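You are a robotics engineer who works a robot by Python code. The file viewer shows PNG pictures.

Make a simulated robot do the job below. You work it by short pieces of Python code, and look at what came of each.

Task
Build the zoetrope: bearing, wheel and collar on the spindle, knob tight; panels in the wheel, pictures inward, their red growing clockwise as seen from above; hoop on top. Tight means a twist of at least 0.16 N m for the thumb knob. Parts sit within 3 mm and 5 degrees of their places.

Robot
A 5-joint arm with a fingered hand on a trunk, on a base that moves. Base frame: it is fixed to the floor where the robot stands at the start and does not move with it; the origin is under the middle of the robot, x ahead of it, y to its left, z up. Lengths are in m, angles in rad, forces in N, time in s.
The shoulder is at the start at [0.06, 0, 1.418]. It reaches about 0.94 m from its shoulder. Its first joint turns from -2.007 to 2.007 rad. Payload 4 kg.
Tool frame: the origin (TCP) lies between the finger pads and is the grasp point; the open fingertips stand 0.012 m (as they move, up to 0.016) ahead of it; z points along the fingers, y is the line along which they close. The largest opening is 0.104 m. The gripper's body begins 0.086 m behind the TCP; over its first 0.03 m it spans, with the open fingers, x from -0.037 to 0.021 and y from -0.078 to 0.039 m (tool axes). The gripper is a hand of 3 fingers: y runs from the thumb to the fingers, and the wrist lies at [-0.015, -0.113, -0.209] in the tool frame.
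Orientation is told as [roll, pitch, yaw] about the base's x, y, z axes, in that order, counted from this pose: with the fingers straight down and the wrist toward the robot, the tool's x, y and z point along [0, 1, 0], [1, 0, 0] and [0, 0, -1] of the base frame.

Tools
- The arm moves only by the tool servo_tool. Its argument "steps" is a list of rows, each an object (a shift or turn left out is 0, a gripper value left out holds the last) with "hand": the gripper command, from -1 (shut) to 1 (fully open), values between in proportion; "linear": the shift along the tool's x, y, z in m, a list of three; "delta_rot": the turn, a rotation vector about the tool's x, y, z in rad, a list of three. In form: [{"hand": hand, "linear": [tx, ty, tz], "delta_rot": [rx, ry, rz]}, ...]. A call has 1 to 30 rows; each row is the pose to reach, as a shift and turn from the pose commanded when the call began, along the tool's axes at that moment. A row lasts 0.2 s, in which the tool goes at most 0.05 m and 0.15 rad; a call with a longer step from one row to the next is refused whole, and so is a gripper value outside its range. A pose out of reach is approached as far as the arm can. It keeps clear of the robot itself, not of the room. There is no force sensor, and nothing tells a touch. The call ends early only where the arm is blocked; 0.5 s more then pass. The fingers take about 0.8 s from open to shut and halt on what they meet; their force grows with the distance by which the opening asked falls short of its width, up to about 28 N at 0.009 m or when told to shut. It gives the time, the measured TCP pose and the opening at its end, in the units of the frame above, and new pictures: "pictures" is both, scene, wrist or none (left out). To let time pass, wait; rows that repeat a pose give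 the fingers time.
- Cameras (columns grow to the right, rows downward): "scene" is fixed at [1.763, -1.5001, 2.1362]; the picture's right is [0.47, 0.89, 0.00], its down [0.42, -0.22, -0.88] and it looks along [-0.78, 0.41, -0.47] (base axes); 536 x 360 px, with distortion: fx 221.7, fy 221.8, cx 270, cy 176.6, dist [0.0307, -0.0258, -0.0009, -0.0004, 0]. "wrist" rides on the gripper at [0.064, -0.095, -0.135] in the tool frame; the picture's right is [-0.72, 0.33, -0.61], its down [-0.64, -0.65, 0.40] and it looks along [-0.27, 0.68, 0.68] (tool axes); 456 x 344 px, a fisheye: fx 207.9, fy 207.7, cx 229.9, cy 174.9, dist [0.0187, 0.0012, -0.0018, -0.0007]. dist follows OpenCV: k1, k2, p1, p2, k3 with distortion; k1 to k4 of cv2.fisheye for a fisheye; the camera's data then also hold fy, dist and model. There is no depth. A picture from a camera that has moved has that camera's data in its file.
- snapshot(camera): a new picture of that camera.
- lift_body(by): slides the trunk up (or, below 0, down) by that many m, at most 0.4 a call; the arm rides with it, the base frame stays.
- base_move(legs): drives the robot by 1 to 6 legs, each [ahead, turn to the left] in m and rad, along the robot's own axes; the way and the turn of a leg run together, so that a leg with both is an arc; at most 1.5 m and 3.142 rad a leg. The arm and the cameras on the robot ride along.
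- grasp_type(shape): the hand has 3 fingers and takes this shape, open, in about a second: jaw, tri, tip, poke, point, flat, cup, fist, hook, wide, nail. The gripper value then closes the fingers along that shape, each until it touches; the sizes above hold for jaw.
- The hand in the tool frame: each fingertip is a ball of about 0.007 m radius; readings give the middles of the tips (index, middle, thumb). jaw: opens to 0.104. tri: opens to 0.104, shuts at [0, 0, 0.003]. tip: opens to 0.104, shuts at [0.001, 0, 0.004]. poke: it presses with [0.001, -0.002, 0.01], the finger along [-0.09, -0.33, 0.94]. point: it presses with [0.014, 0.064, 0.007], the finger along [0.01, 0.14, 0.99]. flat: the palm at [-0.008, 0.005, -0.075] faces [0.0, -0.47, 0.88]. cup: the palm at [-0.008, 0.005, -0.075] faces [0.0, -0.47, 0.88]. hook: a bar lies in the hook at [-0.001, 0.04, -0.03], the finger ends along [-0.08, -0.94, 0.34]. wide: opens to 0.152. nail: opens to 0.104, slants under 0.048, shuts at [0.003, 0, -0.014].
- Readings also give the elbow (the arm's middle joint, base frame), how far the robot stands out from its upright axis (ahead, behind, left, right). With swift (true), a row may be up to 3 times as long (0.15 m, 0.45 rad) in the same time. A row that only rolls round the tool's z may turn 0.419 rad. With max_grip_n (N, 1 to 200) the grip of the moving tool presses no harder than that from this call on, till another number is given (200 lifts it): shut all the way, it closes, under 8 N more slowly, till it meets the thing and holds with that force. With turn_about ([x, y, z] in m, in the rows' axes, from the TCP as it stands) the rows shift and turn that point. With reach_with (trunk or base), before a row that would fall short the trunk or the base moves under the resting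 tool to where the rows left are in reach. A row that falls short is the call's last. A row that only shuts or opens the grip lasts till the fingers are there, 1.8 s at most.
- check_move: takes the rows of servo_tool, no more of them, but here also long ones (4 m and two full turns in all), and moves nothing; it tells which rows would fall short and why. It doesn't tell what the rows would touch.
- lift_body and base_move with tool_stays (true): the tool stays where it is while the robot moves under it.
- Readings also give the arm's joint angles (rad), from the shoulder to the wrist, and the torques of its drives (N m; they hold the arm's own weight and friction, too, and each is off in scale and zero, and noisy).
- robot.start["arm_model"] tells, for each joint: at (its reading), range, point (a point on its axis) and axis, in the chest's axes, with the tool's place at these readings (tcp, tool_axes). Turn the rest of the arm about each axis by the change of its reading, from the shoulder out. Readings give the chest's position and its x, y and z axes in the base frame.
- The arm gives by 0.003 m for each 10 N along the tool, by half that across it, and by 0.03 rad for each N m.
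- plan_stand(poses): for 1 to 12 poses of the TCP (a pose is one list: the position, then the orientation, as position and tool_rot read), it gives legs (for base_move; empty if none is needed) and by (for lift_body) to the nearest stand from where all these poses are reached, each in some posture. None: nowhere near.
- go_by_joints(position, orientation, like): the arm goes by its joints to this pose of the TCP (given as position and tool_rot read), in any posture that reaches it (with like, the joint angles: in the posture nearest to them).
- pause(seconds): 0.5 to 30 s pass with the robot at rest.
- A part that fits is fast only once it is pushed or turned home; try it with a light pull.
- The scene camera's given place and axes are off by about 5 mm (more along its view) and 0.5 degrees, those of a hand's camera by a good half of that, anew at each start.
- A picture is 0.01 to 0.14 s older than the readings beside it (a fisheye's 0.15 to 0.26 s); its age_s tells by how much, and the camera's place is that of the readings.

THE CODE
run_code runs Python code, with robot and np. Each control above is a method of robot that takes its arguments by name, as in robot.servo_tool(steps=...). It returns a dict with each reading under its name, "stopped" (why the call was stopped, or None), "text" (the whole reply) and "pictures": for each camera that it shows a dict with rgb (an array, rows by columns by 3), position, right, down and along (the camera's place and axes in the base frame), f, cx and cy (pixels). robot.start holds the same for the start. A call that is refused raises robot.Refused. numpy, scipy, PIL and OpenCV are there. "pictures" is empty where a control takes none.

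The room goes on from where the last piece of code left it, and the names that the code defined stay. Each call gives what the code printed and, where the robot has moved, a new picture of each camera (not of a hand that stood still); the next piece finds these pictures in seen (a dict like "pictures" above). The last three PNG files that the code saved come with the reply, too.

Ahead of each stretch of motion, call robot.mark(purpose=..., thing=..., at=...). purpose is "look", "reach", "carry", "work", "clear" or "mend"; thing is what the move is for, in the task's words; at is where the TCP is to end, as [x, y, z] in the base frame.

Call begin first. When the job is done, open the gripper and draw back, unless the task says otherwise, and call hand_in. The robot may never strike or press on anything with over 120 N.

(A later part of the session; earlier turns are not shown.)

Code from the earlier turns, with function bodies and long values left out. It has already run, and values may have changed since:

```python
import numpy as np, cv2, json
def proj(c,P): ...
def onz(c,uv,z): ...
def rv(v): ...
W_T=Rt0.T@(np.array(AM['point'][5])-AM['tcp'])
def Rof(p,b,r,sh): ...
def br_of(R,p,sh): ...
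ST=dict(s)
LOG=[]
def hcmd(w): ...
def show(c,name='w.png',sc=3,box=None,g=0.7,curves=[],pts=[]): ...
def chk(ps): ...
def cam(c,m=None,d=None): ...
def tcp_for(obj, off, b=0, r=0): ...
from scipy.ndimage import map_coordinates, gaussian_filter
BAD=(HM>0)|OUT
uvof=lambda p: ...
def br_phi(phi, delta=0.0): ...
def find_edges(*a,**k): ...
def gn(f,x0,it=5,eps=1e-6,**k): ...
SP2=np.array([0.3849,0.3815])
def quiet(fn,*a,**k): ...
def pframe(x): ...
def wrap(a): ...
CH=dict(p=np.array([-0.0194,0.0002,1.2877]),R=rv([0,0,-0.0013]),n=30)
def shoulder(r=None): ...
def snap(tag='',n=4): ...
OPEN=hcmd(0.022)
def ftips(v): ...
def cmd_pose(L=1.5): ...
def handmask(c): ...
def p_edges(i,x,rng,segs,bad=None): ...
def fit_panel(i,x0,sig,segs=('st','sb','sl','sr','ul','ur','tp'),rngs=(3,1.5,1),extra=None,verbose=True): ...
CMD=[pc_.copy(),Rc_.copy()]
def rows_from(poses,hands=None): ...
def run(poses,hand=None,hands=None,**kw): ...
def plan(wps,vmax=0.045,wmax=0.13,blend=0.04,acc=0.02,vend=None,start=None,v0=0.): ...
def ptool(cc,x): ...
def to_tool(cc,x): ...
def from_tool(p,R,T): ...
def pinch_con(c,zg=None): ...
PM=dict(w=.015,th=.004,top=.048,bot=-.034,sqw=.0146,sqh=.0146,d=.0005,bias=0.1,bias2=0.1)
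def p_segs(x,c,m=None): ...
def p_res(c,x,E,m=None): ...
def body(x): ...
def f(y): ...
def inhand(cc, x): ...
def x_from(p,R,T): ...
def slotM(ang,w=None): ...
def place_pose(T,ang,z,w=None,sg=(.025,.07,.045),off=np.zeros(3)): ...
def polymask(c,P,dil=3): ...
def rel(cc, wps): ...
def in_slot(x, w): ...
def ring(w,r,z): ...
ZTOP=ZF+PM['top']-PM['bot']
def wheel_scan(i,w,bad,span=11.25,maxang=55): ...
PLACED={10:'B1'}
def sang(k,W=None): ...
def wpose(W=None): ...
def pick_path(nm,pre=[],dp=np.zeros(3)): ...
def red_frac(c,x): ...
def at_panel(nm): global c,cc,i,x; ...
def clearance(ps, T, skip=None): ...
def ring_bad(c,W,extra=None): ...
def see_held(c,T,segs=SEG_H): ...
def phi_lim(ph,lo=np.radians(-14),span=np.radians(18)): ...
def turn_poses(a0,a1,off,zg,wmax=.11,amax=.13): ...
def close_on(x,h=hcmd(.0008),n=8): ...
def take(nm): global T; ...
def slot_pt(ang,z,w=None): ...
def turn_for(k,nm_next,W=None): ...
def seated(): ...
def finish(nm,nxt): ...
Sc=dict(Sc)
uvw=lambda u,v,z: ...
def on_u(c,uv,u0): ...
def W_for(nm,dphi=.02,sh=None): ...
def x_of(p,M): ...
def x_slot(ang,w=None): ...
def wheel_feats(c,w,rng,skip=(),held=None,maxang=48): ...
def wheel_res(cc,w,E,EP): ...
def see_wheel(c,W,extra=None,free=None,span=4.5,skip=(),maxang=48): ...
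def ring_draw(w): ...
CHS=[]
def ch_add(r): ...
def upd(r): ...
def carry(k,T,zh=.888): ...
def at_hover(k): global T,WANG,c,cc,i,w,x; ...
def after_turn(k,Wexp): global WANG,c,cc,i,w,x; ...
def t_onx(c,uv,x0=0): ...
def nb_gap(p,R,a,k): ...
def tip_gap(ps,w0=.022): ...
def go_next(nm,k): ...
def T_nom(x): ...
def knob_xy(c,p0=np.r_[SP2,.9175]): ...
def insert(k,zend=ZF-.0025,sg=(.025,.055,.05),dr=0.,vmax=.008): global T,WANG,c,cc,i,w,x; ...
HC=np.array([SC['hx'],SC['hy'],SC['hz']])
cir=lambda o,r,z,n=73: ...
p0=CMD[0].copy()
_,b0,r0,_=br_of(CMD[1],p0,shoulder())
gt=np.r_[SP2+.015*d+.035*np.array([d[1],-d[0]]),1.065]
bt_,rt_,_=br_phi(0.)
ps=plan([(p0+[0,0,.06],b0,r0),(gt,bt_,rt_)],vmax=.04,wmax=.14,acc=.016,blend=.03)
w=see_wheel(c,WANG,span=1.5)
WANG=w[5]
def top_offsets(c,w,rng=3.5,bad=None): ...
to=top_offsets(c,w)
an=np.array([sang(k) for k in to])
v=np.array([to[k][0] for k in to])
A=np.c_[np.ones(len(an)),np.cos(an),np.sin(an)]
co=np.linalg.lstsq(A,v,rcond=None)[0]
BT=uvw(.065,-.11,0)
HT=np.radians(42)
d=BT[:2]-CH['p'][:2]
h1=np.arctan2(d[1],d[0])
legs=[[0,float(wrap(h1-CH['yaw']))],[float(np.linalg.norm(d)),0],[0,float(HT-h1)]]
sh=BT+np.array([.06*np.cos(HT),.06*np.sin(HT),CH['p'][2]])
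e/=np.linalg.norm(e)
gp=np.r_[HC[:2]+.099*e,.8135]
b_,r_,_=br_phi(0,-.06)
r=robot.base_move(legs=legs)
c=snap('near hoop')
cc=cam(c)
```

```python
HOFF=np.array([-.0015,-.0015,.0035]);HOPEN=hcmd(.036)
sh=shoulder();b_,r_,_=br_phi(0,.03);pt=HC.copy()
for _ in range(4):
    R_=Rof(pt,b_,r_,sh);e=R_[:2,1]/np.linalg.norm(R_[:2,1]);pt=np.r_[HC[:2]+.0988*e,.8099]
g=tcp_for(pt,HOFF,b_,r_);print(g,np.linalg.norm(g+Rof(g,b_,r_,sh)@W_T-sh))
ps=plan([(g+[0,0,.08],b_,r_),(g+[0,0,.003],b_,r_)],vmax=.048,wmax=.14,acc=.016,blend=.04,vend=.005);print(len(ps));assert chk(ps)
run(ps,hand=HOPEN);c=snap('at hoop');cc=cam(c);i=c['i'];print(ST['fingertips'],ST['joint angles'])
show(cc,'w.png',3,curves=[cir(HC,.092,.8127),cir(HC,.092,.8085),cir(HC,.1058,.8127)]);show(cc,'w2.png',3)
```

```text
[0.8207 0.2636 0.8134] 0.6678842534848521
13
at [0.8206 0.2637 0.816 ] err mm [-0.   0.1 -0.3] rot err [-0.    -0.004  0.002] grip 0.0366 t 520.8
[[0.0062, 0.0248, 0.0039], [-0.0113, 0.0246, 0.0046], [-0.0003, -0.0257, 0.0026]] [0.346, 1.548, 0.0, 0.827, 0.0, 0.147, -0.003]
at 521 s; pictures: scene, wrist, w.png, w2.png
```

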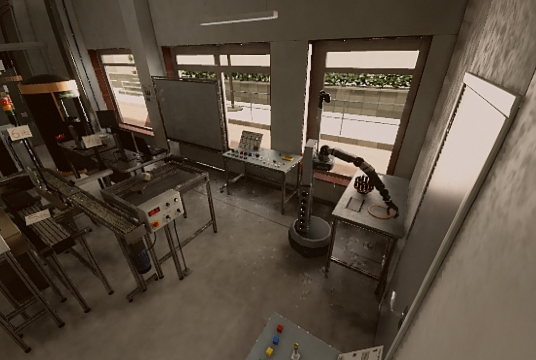

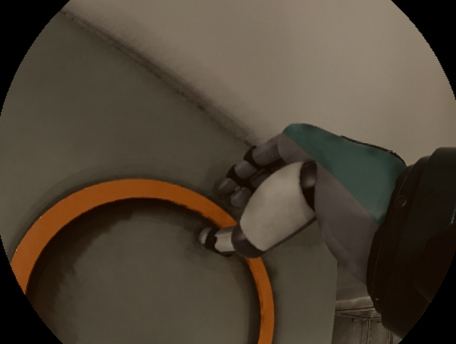

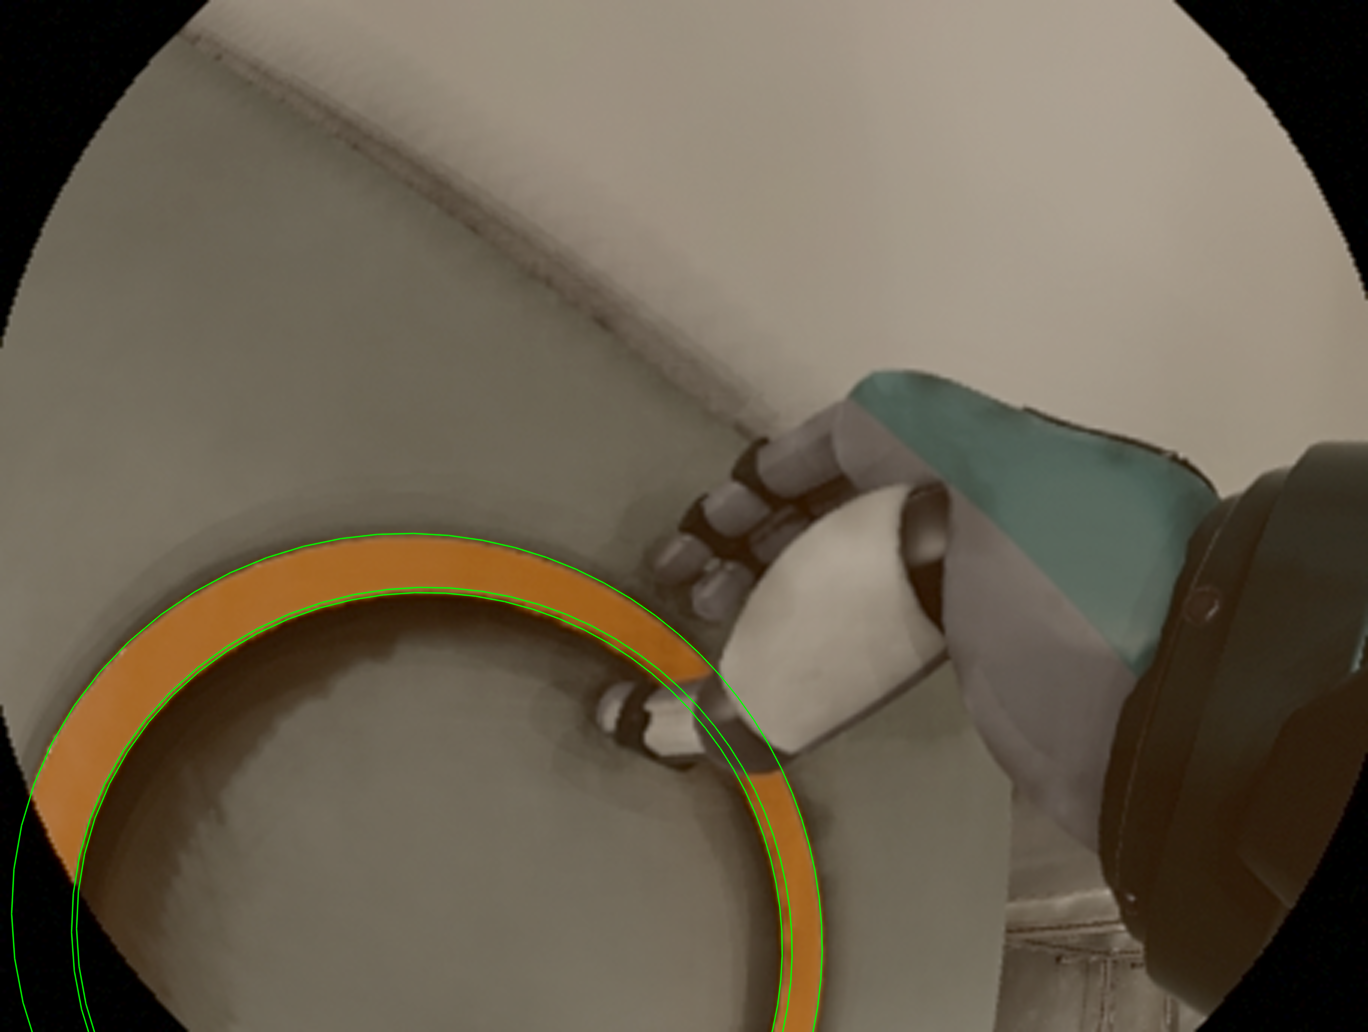

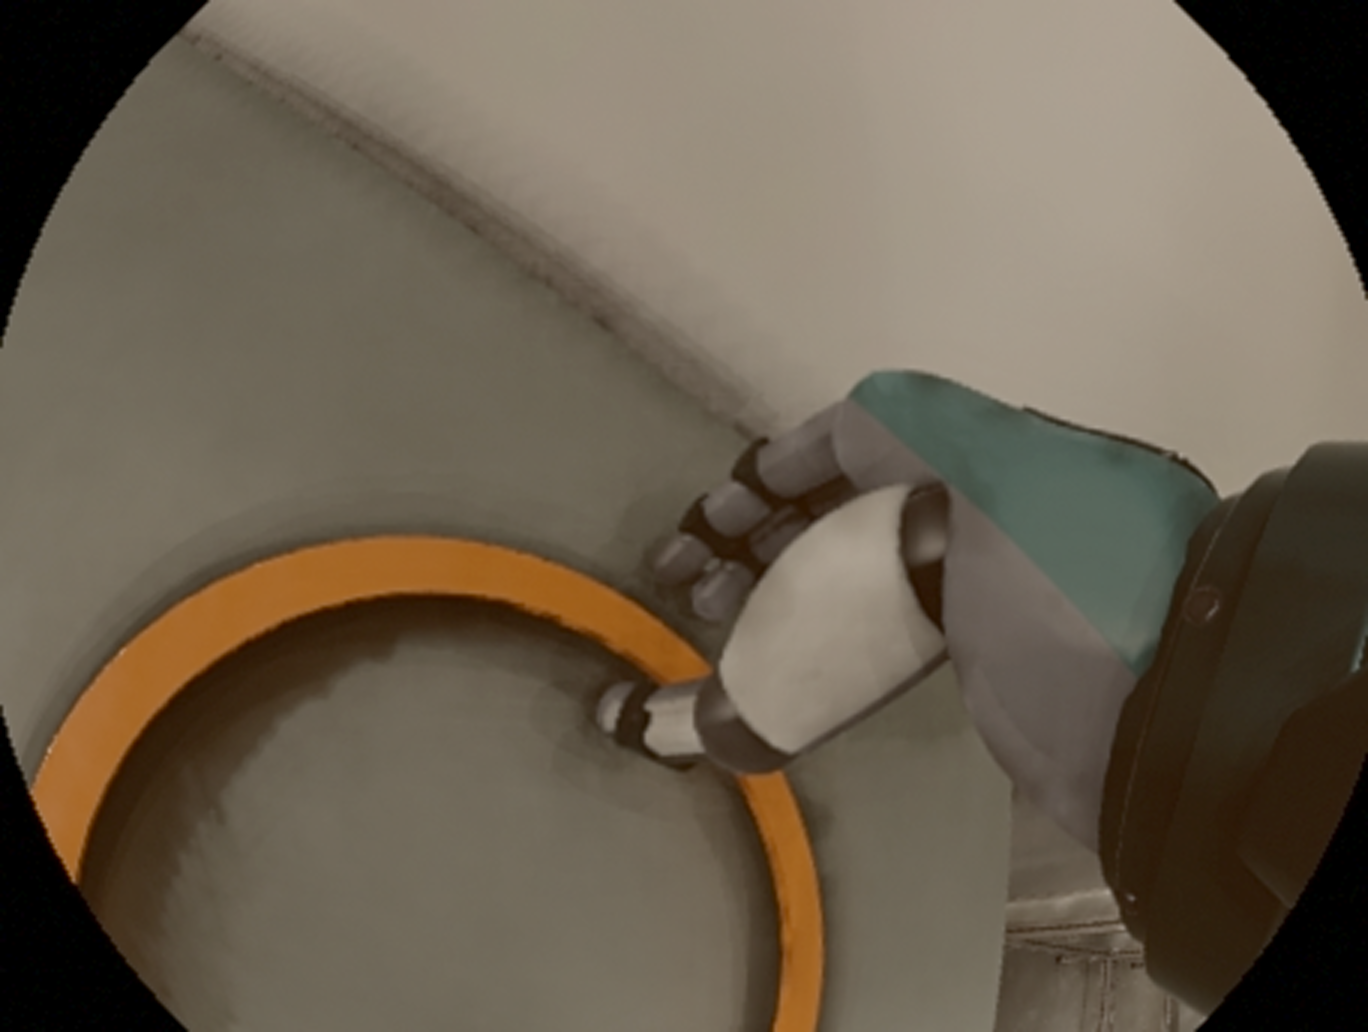

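```python
HP=dict(Ro=.1058,Ri=.092,ft=.0042)
HA=np.linspace(0,2*np.pi,144,endpoint=False);HE=np.c_[np.cos(HA),np.sin(HA),0*HA]
def h_curves(h,m=None,e=0.):
    m=m or HP;R=rv([h[3],h[4],0]);return {'o':h[:3]+((m['Ro']+e)*HE)@R.T,'i':h[:3]+((m['Ri']-e)*HE-[0,0,m['ft']])@R.T}
def hand_all(c):
    m=handmask(c).astype(np.uint8);cv2.fillPoly(m,[np.array([[228,222],[236,214],[240,200],[262,160],[456,100],[456,344],[330,300],[270,260],[240,262],[228,250]])],1);return m>0
def h_edges(c,h,rng,extra=None):
    bad=hand_all(c)|(np.hypot(*(np.mgrid[:344,:456]-np.array([175,230])[:,None,None]))>231);bad[340:]=True;bad[:,:3]=True
    if extra is not None: bad=bad|extra
    A=h_curves(h);B=h_curves(h,e=.001);return {k:find_edges(c['i'],A[k],B[k],'or',-1,rng,.45,bad) for k in A}
def h_res(cc,h,E,m=None):
    A=h_curves(h,m);return {k:((proj(cc,A[k][e[:,0].astype(int)])-e[:,1:3])*e[:,3:5]).sum(1) for k,e in E.items() if len(e)}
def fit_hoop(c,h0,sig=np.array([.01,.01,.01,.2,.2]),rngs=(5,3,1.5,1),extra=None,con=None,use='oi'):
    cc=cam(c);h=np.array(h0,float)
    for rng in rngs:
        E={k:e for k,e in h_edges(c,h,rng,extra).items() if k in use}
        o=gn(lambda y:np.concatenate([v/(.3 if k=='o' else .5) for k,v in h_res(cc,y,E).items()]+[(y-h0)/sig]+([con(y)] if con else [])),h,3);h=o.x
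    sd=np.sqrt(np.diag(np.linalg.inv(o.jac.T@o.jac)))
    print('hoop',np.round(h,4),'sd',np.round(sd*1e3,1),{k:(len(v),round(float(v.mean()),2),round(float(v.std()),2)) for k,v in h_res(cc,h,E).items()});return h,E
h0=np.r_[HC,0,0]
h,E=fit_hoop(c,h0);h1,E=fit_hoop(c,h0,sig=np.array([.01,.01,.01,.002,.002]));h2,E=fit_hoop(c,h0,use='o');h3,E=fit_hoop(c,h0,sig=np.array([.01,.01,.01,.002,.002]),use='o')
E=h_edges(c,h3,1.5)
for k,v in h_res(cc,h3,E).items(): print(k,[(int(np.degrees(HA[int(e)])),round(float(r_),1)) for e,r_ in zip(E[k][::3,0],v[::3])])
print('rim in tool',cc['R'].T@(np.r_[h3[:2]+.0988*e,h3[2]]-cc['p']))
```

```text
hoop [ 0.7275  0.2257  0.811  -0.0255 -0.0108] sd [0.3 0.2 0.4 4.  6.8] {'o': (62, 0.12, 0.23), 'i': (46, 0.6, 0.2)}
hoop [ 0.7273  0.2246  0.8124 -0.0081 -0.0003] sd [0.2 0.2 0.2 2.9 1.9] {'o': (61, 0.11, 0.13), 'i': (41, 0.76, 0.27)}
hoop [0.7271 0.2237 0.8133 0.0048 0.0067] sd [ 0.3  0.5  0.8  6.1 10.1] {'o': (59, -0.0, 0.12)}
hoop [0.727  0.2241 0.8127 0.0004 0.0001] sd [0.1 0.1 0.2 1.9 2. ] {'o': (59, -0.0, 0.13)}
o [(17, -0.1), (25, 0.1), (32, -0.0), (40, -0.1), (47, -0.2), (55, -0.1), (62, 0.1), (70, 0.0), (77, 0.1), (84, -0.1), (92, -0.0), (100, 0.2), (107, 0.0), (115, 0.1), (305, 0.1), (312, -0.1), (320, 0.0), (327, 0.1), (335, 0.0), (342, 0.2)]
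i [(27, 1.0), (80, 1.4), (92, 1.1), (100, 1.3), (107, 1.2), (115, 1.2), (122, 1.2), (305, 0.7), (312, 0.6), (320, 0.5), (327, 0.6), (335, 0.8), (342, 0.7), (350, 0.7)]
rim in tool [-0.0019 -0.0033  0.0035]
at 521 s; pictures: none, as the robot has not moved
```

```python
E=h_edges(c,h3,2.5)
o=gn(lambda y:h_res(cc,h3,E,dict(Ro=.1058,Ri=y[0],ft=y[1]))['i']/.3,[.092,.0042],3);print(o.x,o.fun.std()*.3);HP.update(Ri=o.x[0],ft=o.x[1])
h,E=fit_hoop(c,h3)
pt=np.r_[h3[:2]+.0985*e,h3[2]-.0028];d=pt-(cc['p']+cc['R']@HOFF);print(d*1e3)
_,b0,r0,_=br_of(CMD[1],CMD[0],shoulder());p=CMD[0]+d;R=Rof(p,b0,r0,shoulder())
run([(p,R),(p,R)],hands=[hcmd(.024),-1],max_grip_n=22);c=snap('hoop gripped');cc=cam(c);i=c['i'];print(ST['fingertips'],ST['joint torques'])
h,E=fit_hoop(c,h3);show(cc,'w.png',8,(170,160,290,270),g=.5)
```

```text
[0.093  0.0043] 0.4654820112725321
hoop [ 0.7276  0.2241  0.8129 -0.0014  0.009 ] sd [0.2 0.2 0.4 3.4 5.8] {'o': (60, -0.0, 0.14), 'i': (57, 0.06, 0.33)}
[-1.792  -1.1902 -2.7729]
at [0.819  0.2626 0.8138] err mm [0.1 0.2 0.2] rot err [-0.    -0.004  0.002] grip 0.0079 t 522.4
[[0.0072, 0.0092, 0.004], [-0.0108, 0.0085, 0.0041], [0.001, -0.0163, 0.0028]] [0.44, -25.27, 0.2, -6.75, 0.01, -0.68, 0.23]
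hoop [ 0.7255  0.2238  0.8134 -0.0052  0.0124] sd [0.2 0.2 0.4 3.6 6. ] {'o': (53, 0.01, 0.13), 'i': (54, 0.04, 0.28)}
at 522 s; pictures: scene, wrist, w.png
```

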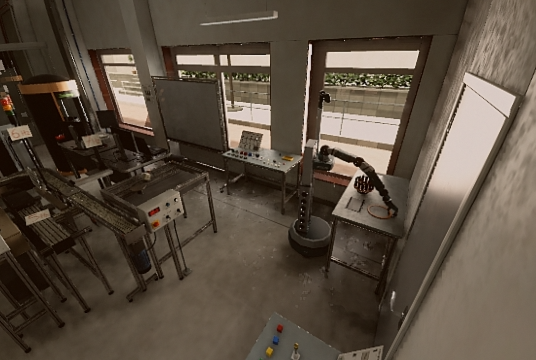

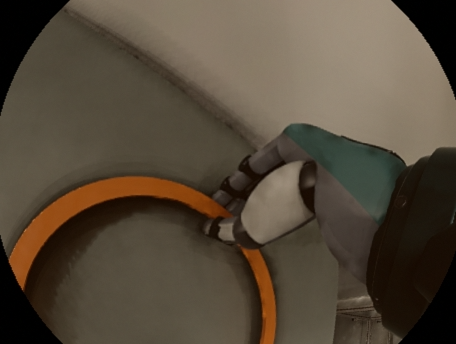

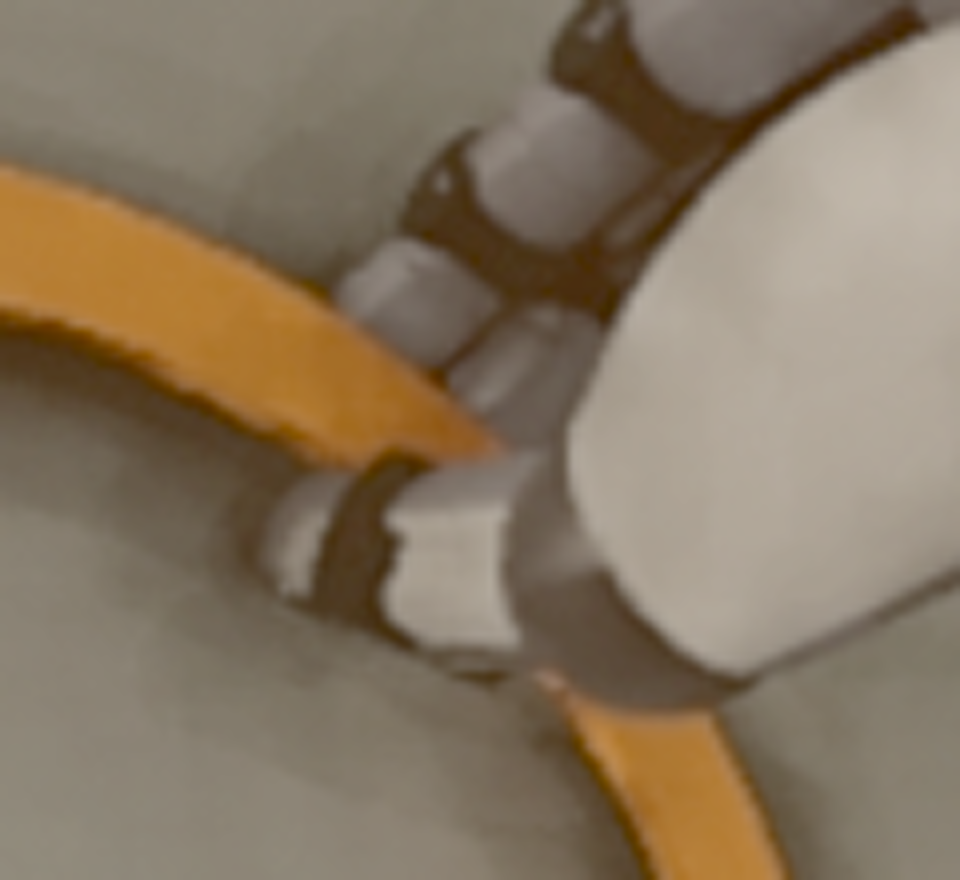

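```python
def h_inhand(cc,h): return cc['R'].T@(h[:3]-cc['p']),cc['R'].T@rv([h[3],h[4],0])[:,2]
def h_from(p,R,HT_): n=R@HT_[1];a=np.cross([0,0,1],n);a=a*np.arcsin(np.linalg.norm(a))/max(np.linalg.norm(a),1e-9);return np.r_[p+R@HT_[0],a[:2]]
h,E=fit_hoop(c,np.r_[h[:3],0,0],sig=np.array([.01,.01,.01,.004,.004]));HT0=h_inhand(cc,h);print(HT0)
def rim_tool(HT_):
    c_,n=HT_;v=-c_-(-c_@n)*n;return c_+.0995*v/np.linalg.norm(v)
print(rim_tool(HT0))
sh=shoulder();e2=SP2-sh[:2];e2/=np.linalg.norm(e2)
robot.mark(purpose='carry',thing='hoop',at=[float(v) for v in np.r_[SP2+.099*e2,.948]])
p0=CMD[0].copy();_,b0,r0,_=br_of(CMD[1],p0,sh)
run(plan([(p0+[0,0,.04],b0,r0)],vmax=.016,acc=.006,vend=.006));c=snap('hoop lifted');cc=cam(c);i=c['i'];print(ST['fingertips'],ST['joint torques'])
def see_hoop(c,HT_,extra=None,use='oi',starts=(0,.05,.1,.16)):
    cc=cam(c);rim=rim_tool(HT_);best=None
    con=lambda y:(rim_tool(h_inhand(cc,y))-rim)[[1,2]]/.002
    for dr in starts:
        Rd=rv([-dr,0,0]);hs=h_from(cc['p'],cc['R'],(rim+Rd@(HT_[0]-rim),Rd@HT_[1]))
        try: h,E=quiet(fit_hoop,c,hs,extra=extra,con=con,use=use)
        except Exception: continue
        sc=sum(np.exp(-(v/.4)**2/2).sum() for v in h_res(cc,h,E).values())
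        if best is None or sc>best[0]: best=(sc,h)
    h,E=fit_hoop(c,best[1],extra=extra,con=con,use=use,rngs=(1.5,1));print('in hand',h_inhand(cc,h),'rim',rim_tool(h_inhand(cc,h)));return h
h=see_hoop(c,HT0);A=h_curves(h);show(cc,'w.png',3,curves=[A['o'],A['i']]);show(cc,'w2.png',8,(170,160,290,270),g=.5)
```

```text
hoop [ 0.7252  0.2238  0.8131 -0.003   0.0055] sd [0.2 0.2 0.3 2.8 3.9] {'o': (53, 0.01, 0.14), 'i': (54, 0.05, 0.3)}
(array([-0.0006, -0.1017,  0.0032]), array([-0.0007, -0.0202, -0.9998]))
[-0.     -0.0022  0.0012]
at [0.8189 0.2621 0.8538] err mm [ 0.  -0.3  0.2] rot err [-0.002  0.     0.001] grip 0.0042 t 523.8
[[0.0057, 0.0073, 0.0043], [-0.0125, 0.0076, 0.0045], [-0.0007, -0.0134, 0.0029]] [0.85, -25.43, 0.47, -7.67, -0.05, -0.57, 0.2]
hoop [ 0.7249  0.226   0.8557 -0.0032  0.0348] sd [0.3 0.2 0.4 3.7 5.8] {'o': (53, -0.05, 0.15), 'i': (51, -0.12, 0.35)}
in hand (array([ 0.0015, -0.1012,  0.0014]), array([-0.0117,  0.0021, -0.9999])) rim [ 0.     -0.0017  0.0016]
at 524 s; pictures: scene, wrist, w.png, w2.png
```

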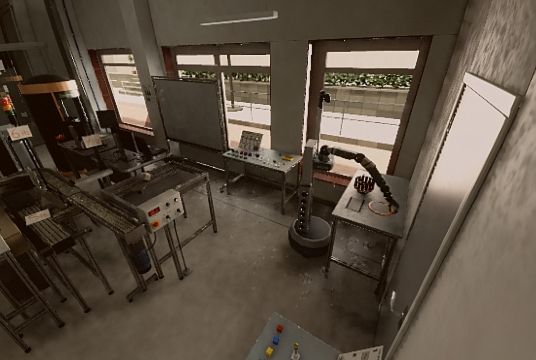

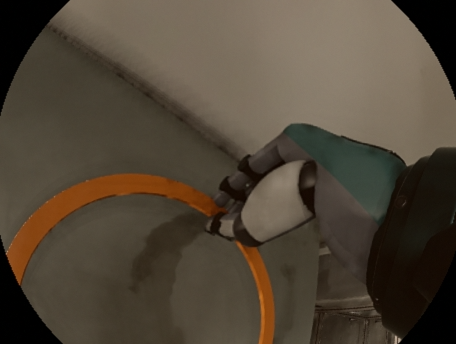

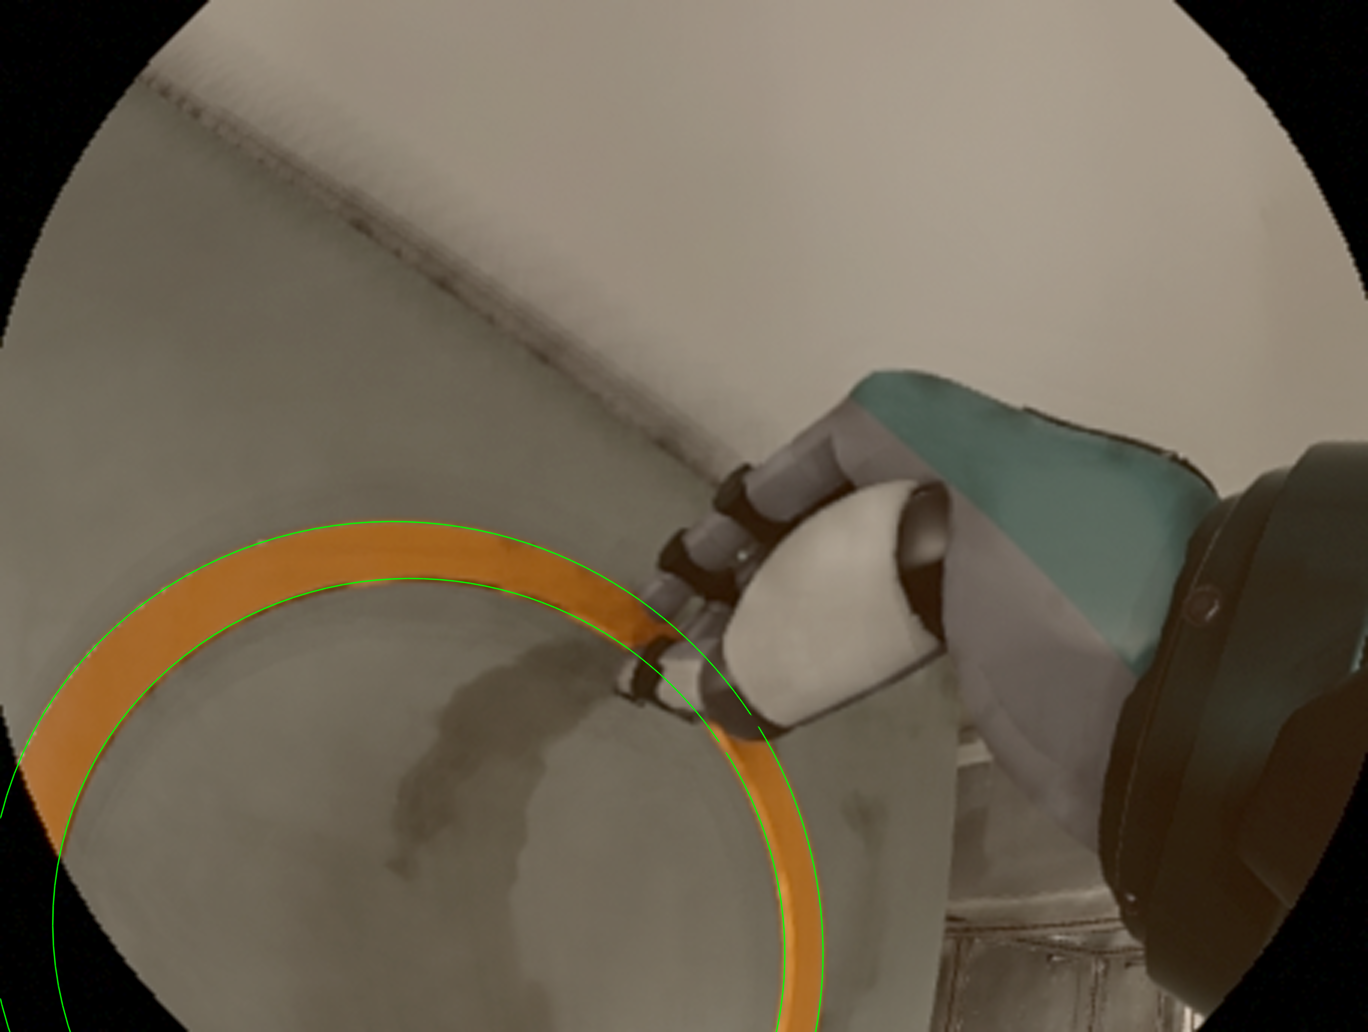

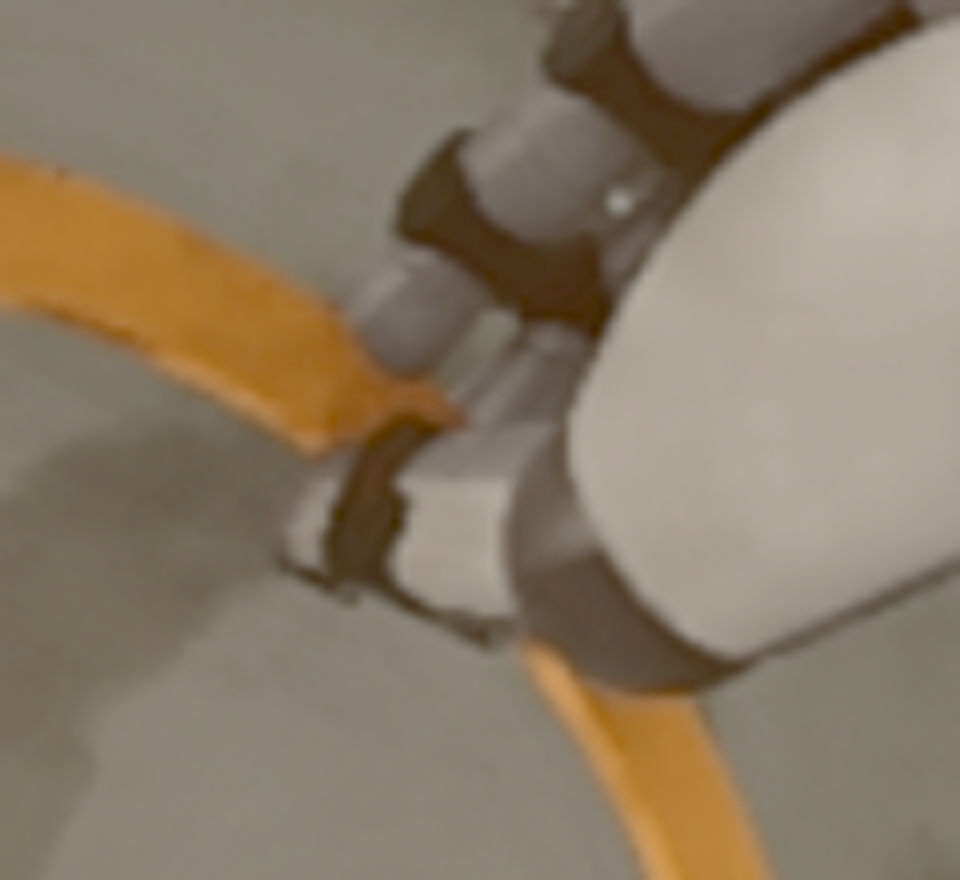

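```python
HT1=h_inhand(cc,h)
def hoop_pose(HT_,ctr,n=np.array([0,0,1.])):
    def f(y): g=tcp_for(ctr,HT_[0],y[0],y[1]);return (Rof(g,y[0],y[1],shoulder())@HT_[1]-n)[:2]/.01
    b,r=gn(f,[0,0],3).x;return tcp_for(ctr,HT_[0],b,r),b,r
g,b_,r_=hoop_pose(HT1,np.r_[SP2-[.0007,.0005],ZTOP+.0132+.011]);print(g,b_,r_)
p0=CMD[0].copy();_,b0,r0,_=br_of(CMD[1],p0,shoulder())
ps=plan([(np.r_[p0[:2],.995],b0,r0),(np.r_[g[:2],.995],b_,r_),(g,b_,r_)],vmax=.036,wmax=.1,acc=.01,blend=[.08,.02],vend=.005)
for p,R in ps:
    hh=h_from(p,R,HT1);print(np.round([np.linalg.norm(hh[:2]-SP2),hh[2]-.0132-ZTOP],3),end=' ')
assert chk(ps);run(ps);c=snap('hoop hover');cc=cam(c);i=c['i'];print(ST['fingertips'],ST['joint torques'])
h=see_hoop(c,HT1,use='o',starts=(0,.04,-.04));A=h_curves(h);show(cc,'w.png',3,curves=[A['o'],A['i']]);show(cc,'w2.png',4.5,(0,150,300,344),g=.55)
```

```text
[0.4366 0.4675 0.9689] -0.0021726326423859355 -0.01943935732708961
[ 0.373 -0.094] [ 0.373 -0.077] [ 0.373 -0.051] [ 0.372 -0.016] [0.359 0.015] [0.334 0.034] [0.304 0.04 ] [0.273 0.039] [0.242 0.039] [0.212 0.039] [0.182 0.039] [0.153 0.038] [0.124 0.038] [0.095 0.038] [0.066 0.038] [0.038 0.037] [0.015 0.037] [0.002 0.028] [0.001 0.016] [0.001 0.011] at [0.436  0.468  0.9692] err mm [-0.7  0.4  0.3] rot err [ 0.004 -0.001  0.001] grip 0.0051 t 528.2
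[[0.0042, 0.0091, 0.0036], [-0.0112, 0.0073, 0.0035], [0.0017, -0.0117, 0.0032]] [0.32, -20.29, 0.24, -5.29, -0.04, -0.76, 0.24]
hoop [0.3814 0.3847 0.9753 0.0164 0.1771] sd [0.3 0.5 0.7 4.  8.4] {'o': (52, -0.02, 0.2)}
in hand (array([ 0.0047, -0.0997, -0.0073]), array([-0.1707,  0.0807, -0.982 ])) rim [ 0.0003 -0.0007  0.0016]
at 528 s; pictures: scene, wrist, w.png, w2.png
```

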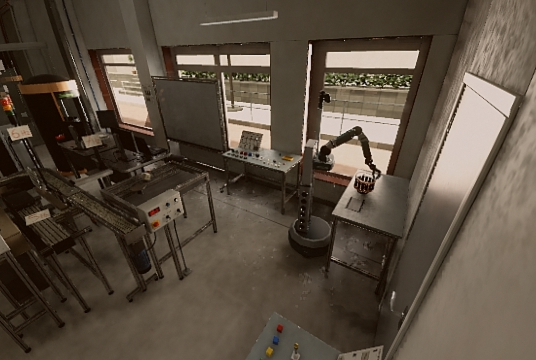

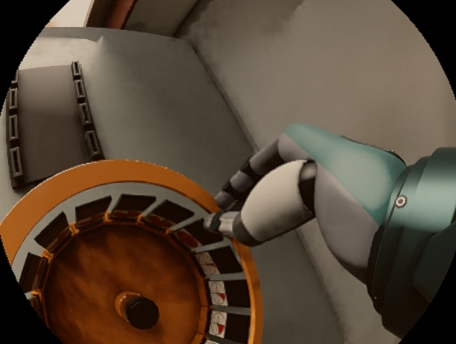

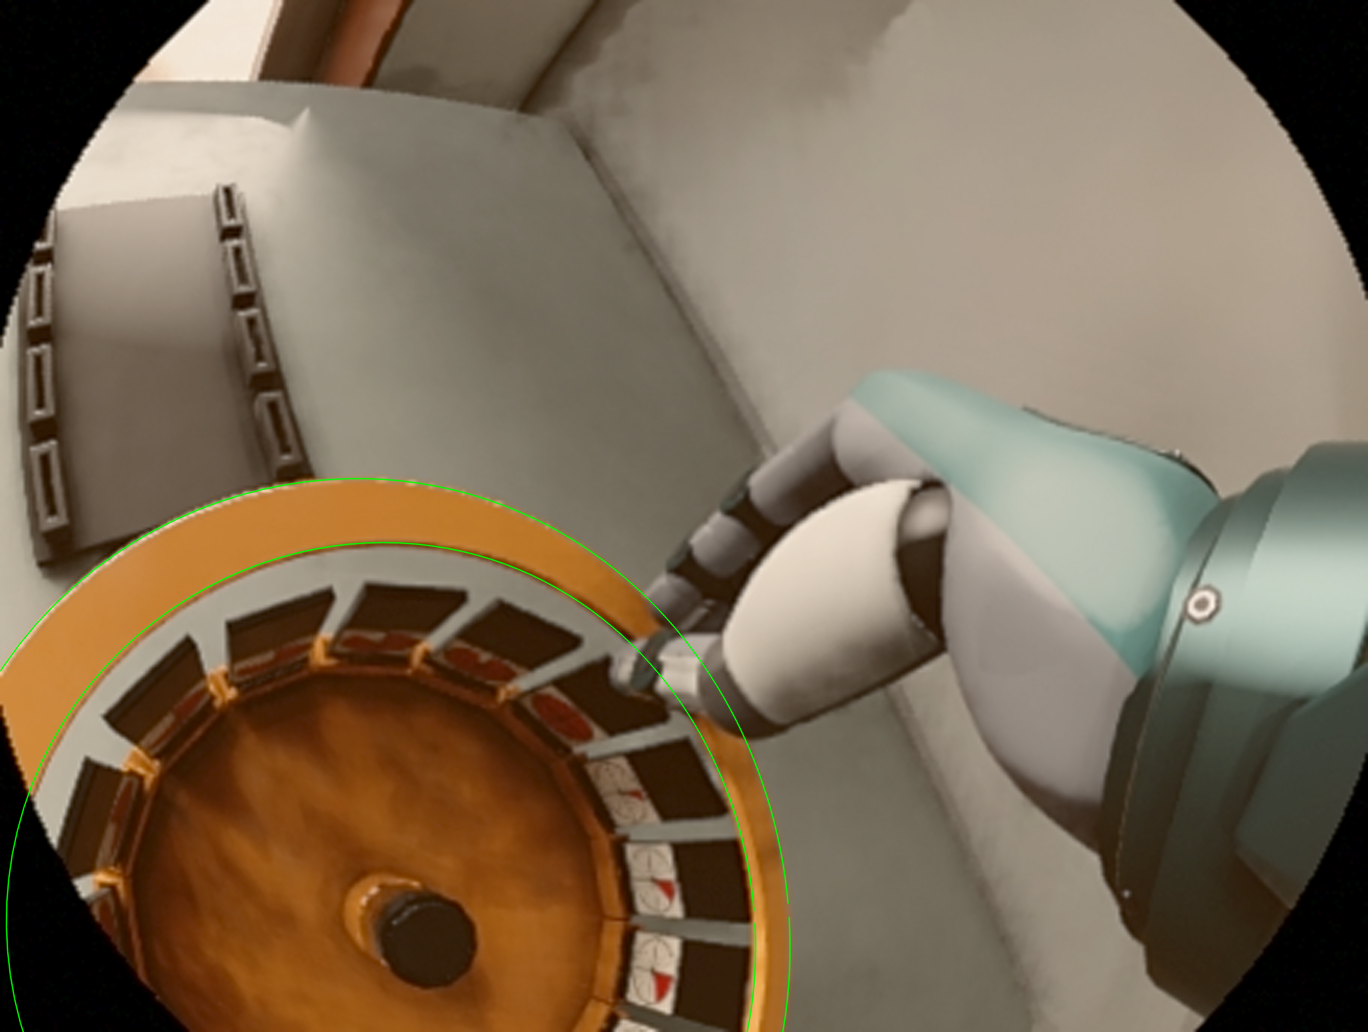

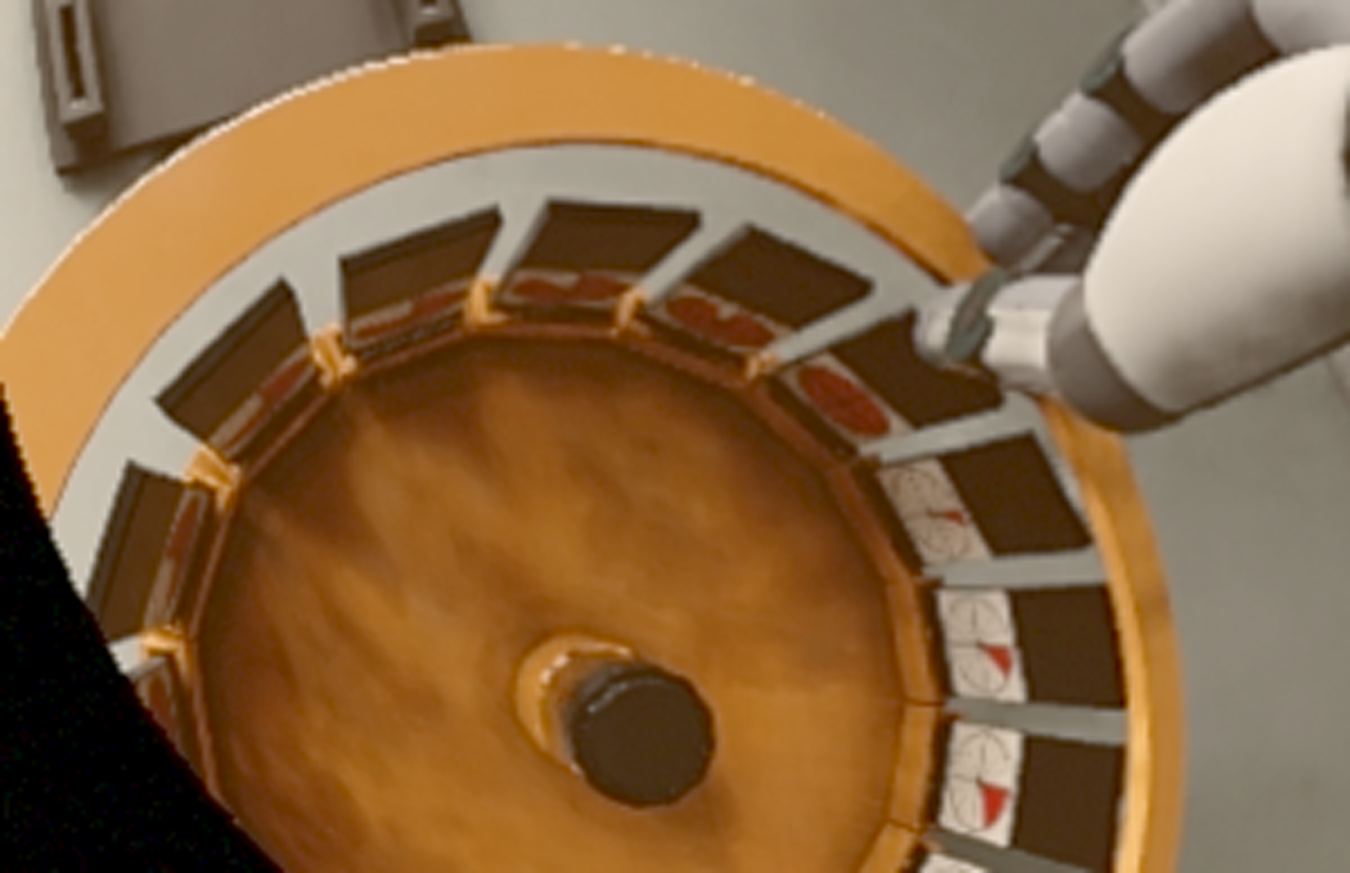

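```python
HT2=h_inhand(cc,h)
def hoop_masks(c,h):
    cc=cam(c);m=np.zeros((344,456),np.uint8);A=h_curves(h,e=.0015);cv2.fillPoly(m,[np.round(proj(cc,A['i'])).astype(np.int32)],1);return m==0
_BAD=BAD;BAD=_BAD|hoop_masks(c,h)
w=see_wheel(c,WANG,span=1.5);WANG=w[5];BAD=_BAD
print(top_offsets(c,w,bad=handmask(c)|hoop_masks(c,h)))
ctr=np.r_[w[:2]+.09*np.array([w[4],-w[3]]),ZTOP+.0132+.012]
g,b_,r_=hoop_pose(HT2,ctr);print(g-cc['p'],b_,r_)
ps=plan(rel(cc,[(g,b_,r_)]),vmax=.012,wmax=.07,acc=.005,vend=.003);print(len(ps))
for p,R in ps:
    hh=h_from(p,R,HT2);print(np.round([np.linalg.norm(hh[:2]-ctr[:2]),hh[2]-.0132-ZTOP-.1*np.hypot(hh[3],hh[4])],4),end=' ')
assert chk(ps);run(ps,max_grip_n=13);c=snap('hoop level');cc=cam(c);i=c['i'];print(ST['fingertips'],ST['joint torques'])
h=see_hoop(c,HT2,use='o',starts=(0,.04,-.04,.09));A=h_curves(h);show(cc,'w.png',3,curves=[A['o'],A['i']]);show(cc,'w2.png',8,(170,160,290,270),g=.5)
```

```text
wheel [ 0.3829  0.3815  0.8523  0.0032 -0.0019] W 29.8 change -0.3 score 73 slot pts 0 panels [3, 16, 15, 2] rms 0.34
{1: (0.9, 7), 2: (1.0, 9), 3: (-0.3, 6), 10: (-0.5, 5), 11: (-0.7, 8), 12: (1.2, 9), 13: (-0.8, 9), 14: (-0.2, 9), 15: (-0.0, 9)}
[-0.019   0.0069  0.0014] -0.09827724391019846 -0.2547314029223366
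7
[0.0024 0.0023] [0.0016 0.0037] [0.0007 0.0058] [0.0002 0.0081] [0.0007 0.0103] [0.001  0.0118] [0.0011 0.0123] at [0.4168 0.4735 0.9698] err mm [-0.8 -0.9 -0.5] rot err [-0.003  0.003 -0.001] grip 0.0058 t 530.1
[[0.0054, 0.0094, 0.0045], [-0.0112, 0.0073, 0.0035], [0.0001, -0.0131, 0.0029]] [-0.08, -20.01, -0.03, -4.85, -0.04, -0.76, 0.21]
hoop [ 0.3702  0.3834  0.9616 -0.0618 -0.2467] sd [ 2.   1.9  1.9 15.5 33.3] {'o': (23, 0.03, 0.36)}
in hand (array([ 0.0186, -0.1004, -0.0021]), array([ 0.0846,  0.0591, -0.9947])) rim [ 0.0003 -0.0027  0.0022]
at 530 s; pictures: scene, wrist, w.png, w2.png
```

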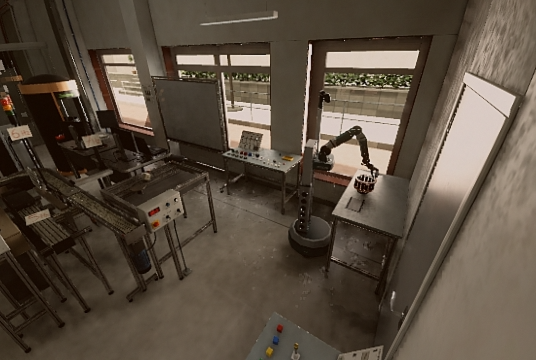

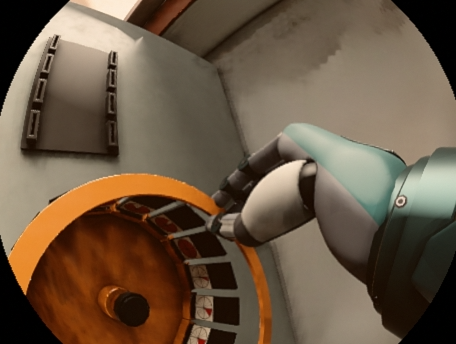

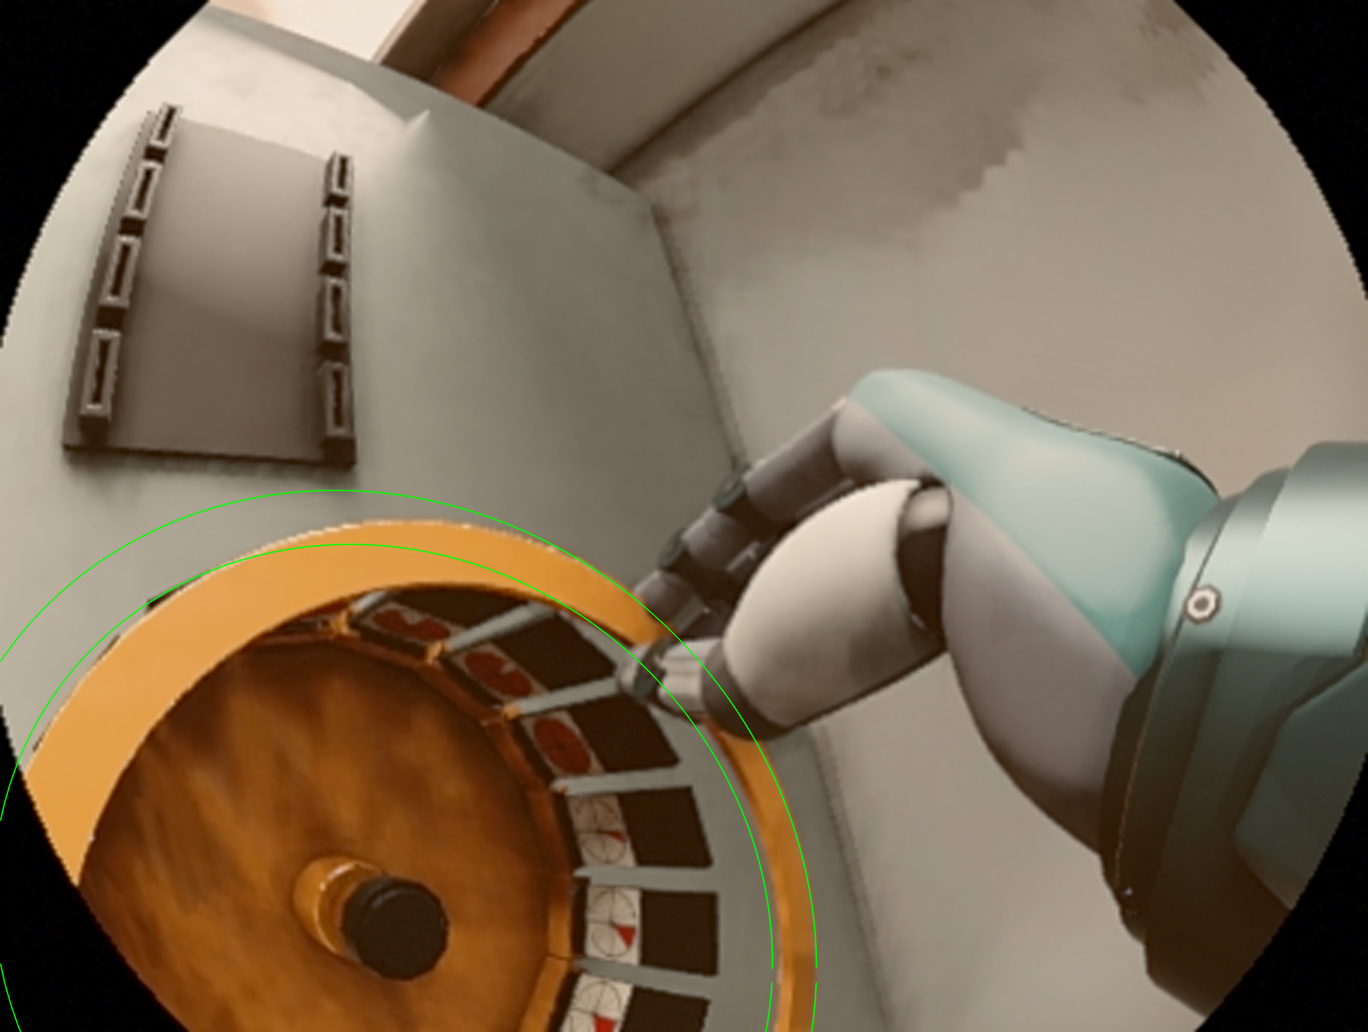

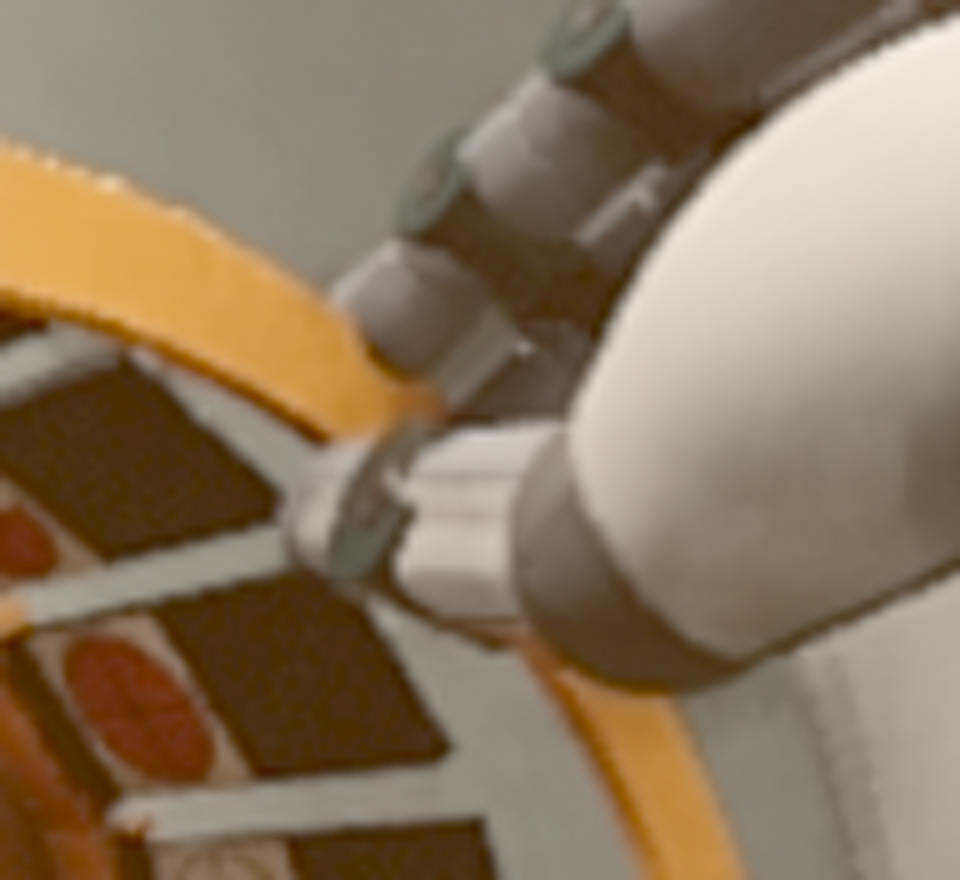

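```python
import inspect
show(c,'w.png',sc=3)
```

```text
at 530 s; pictures: w.png
```

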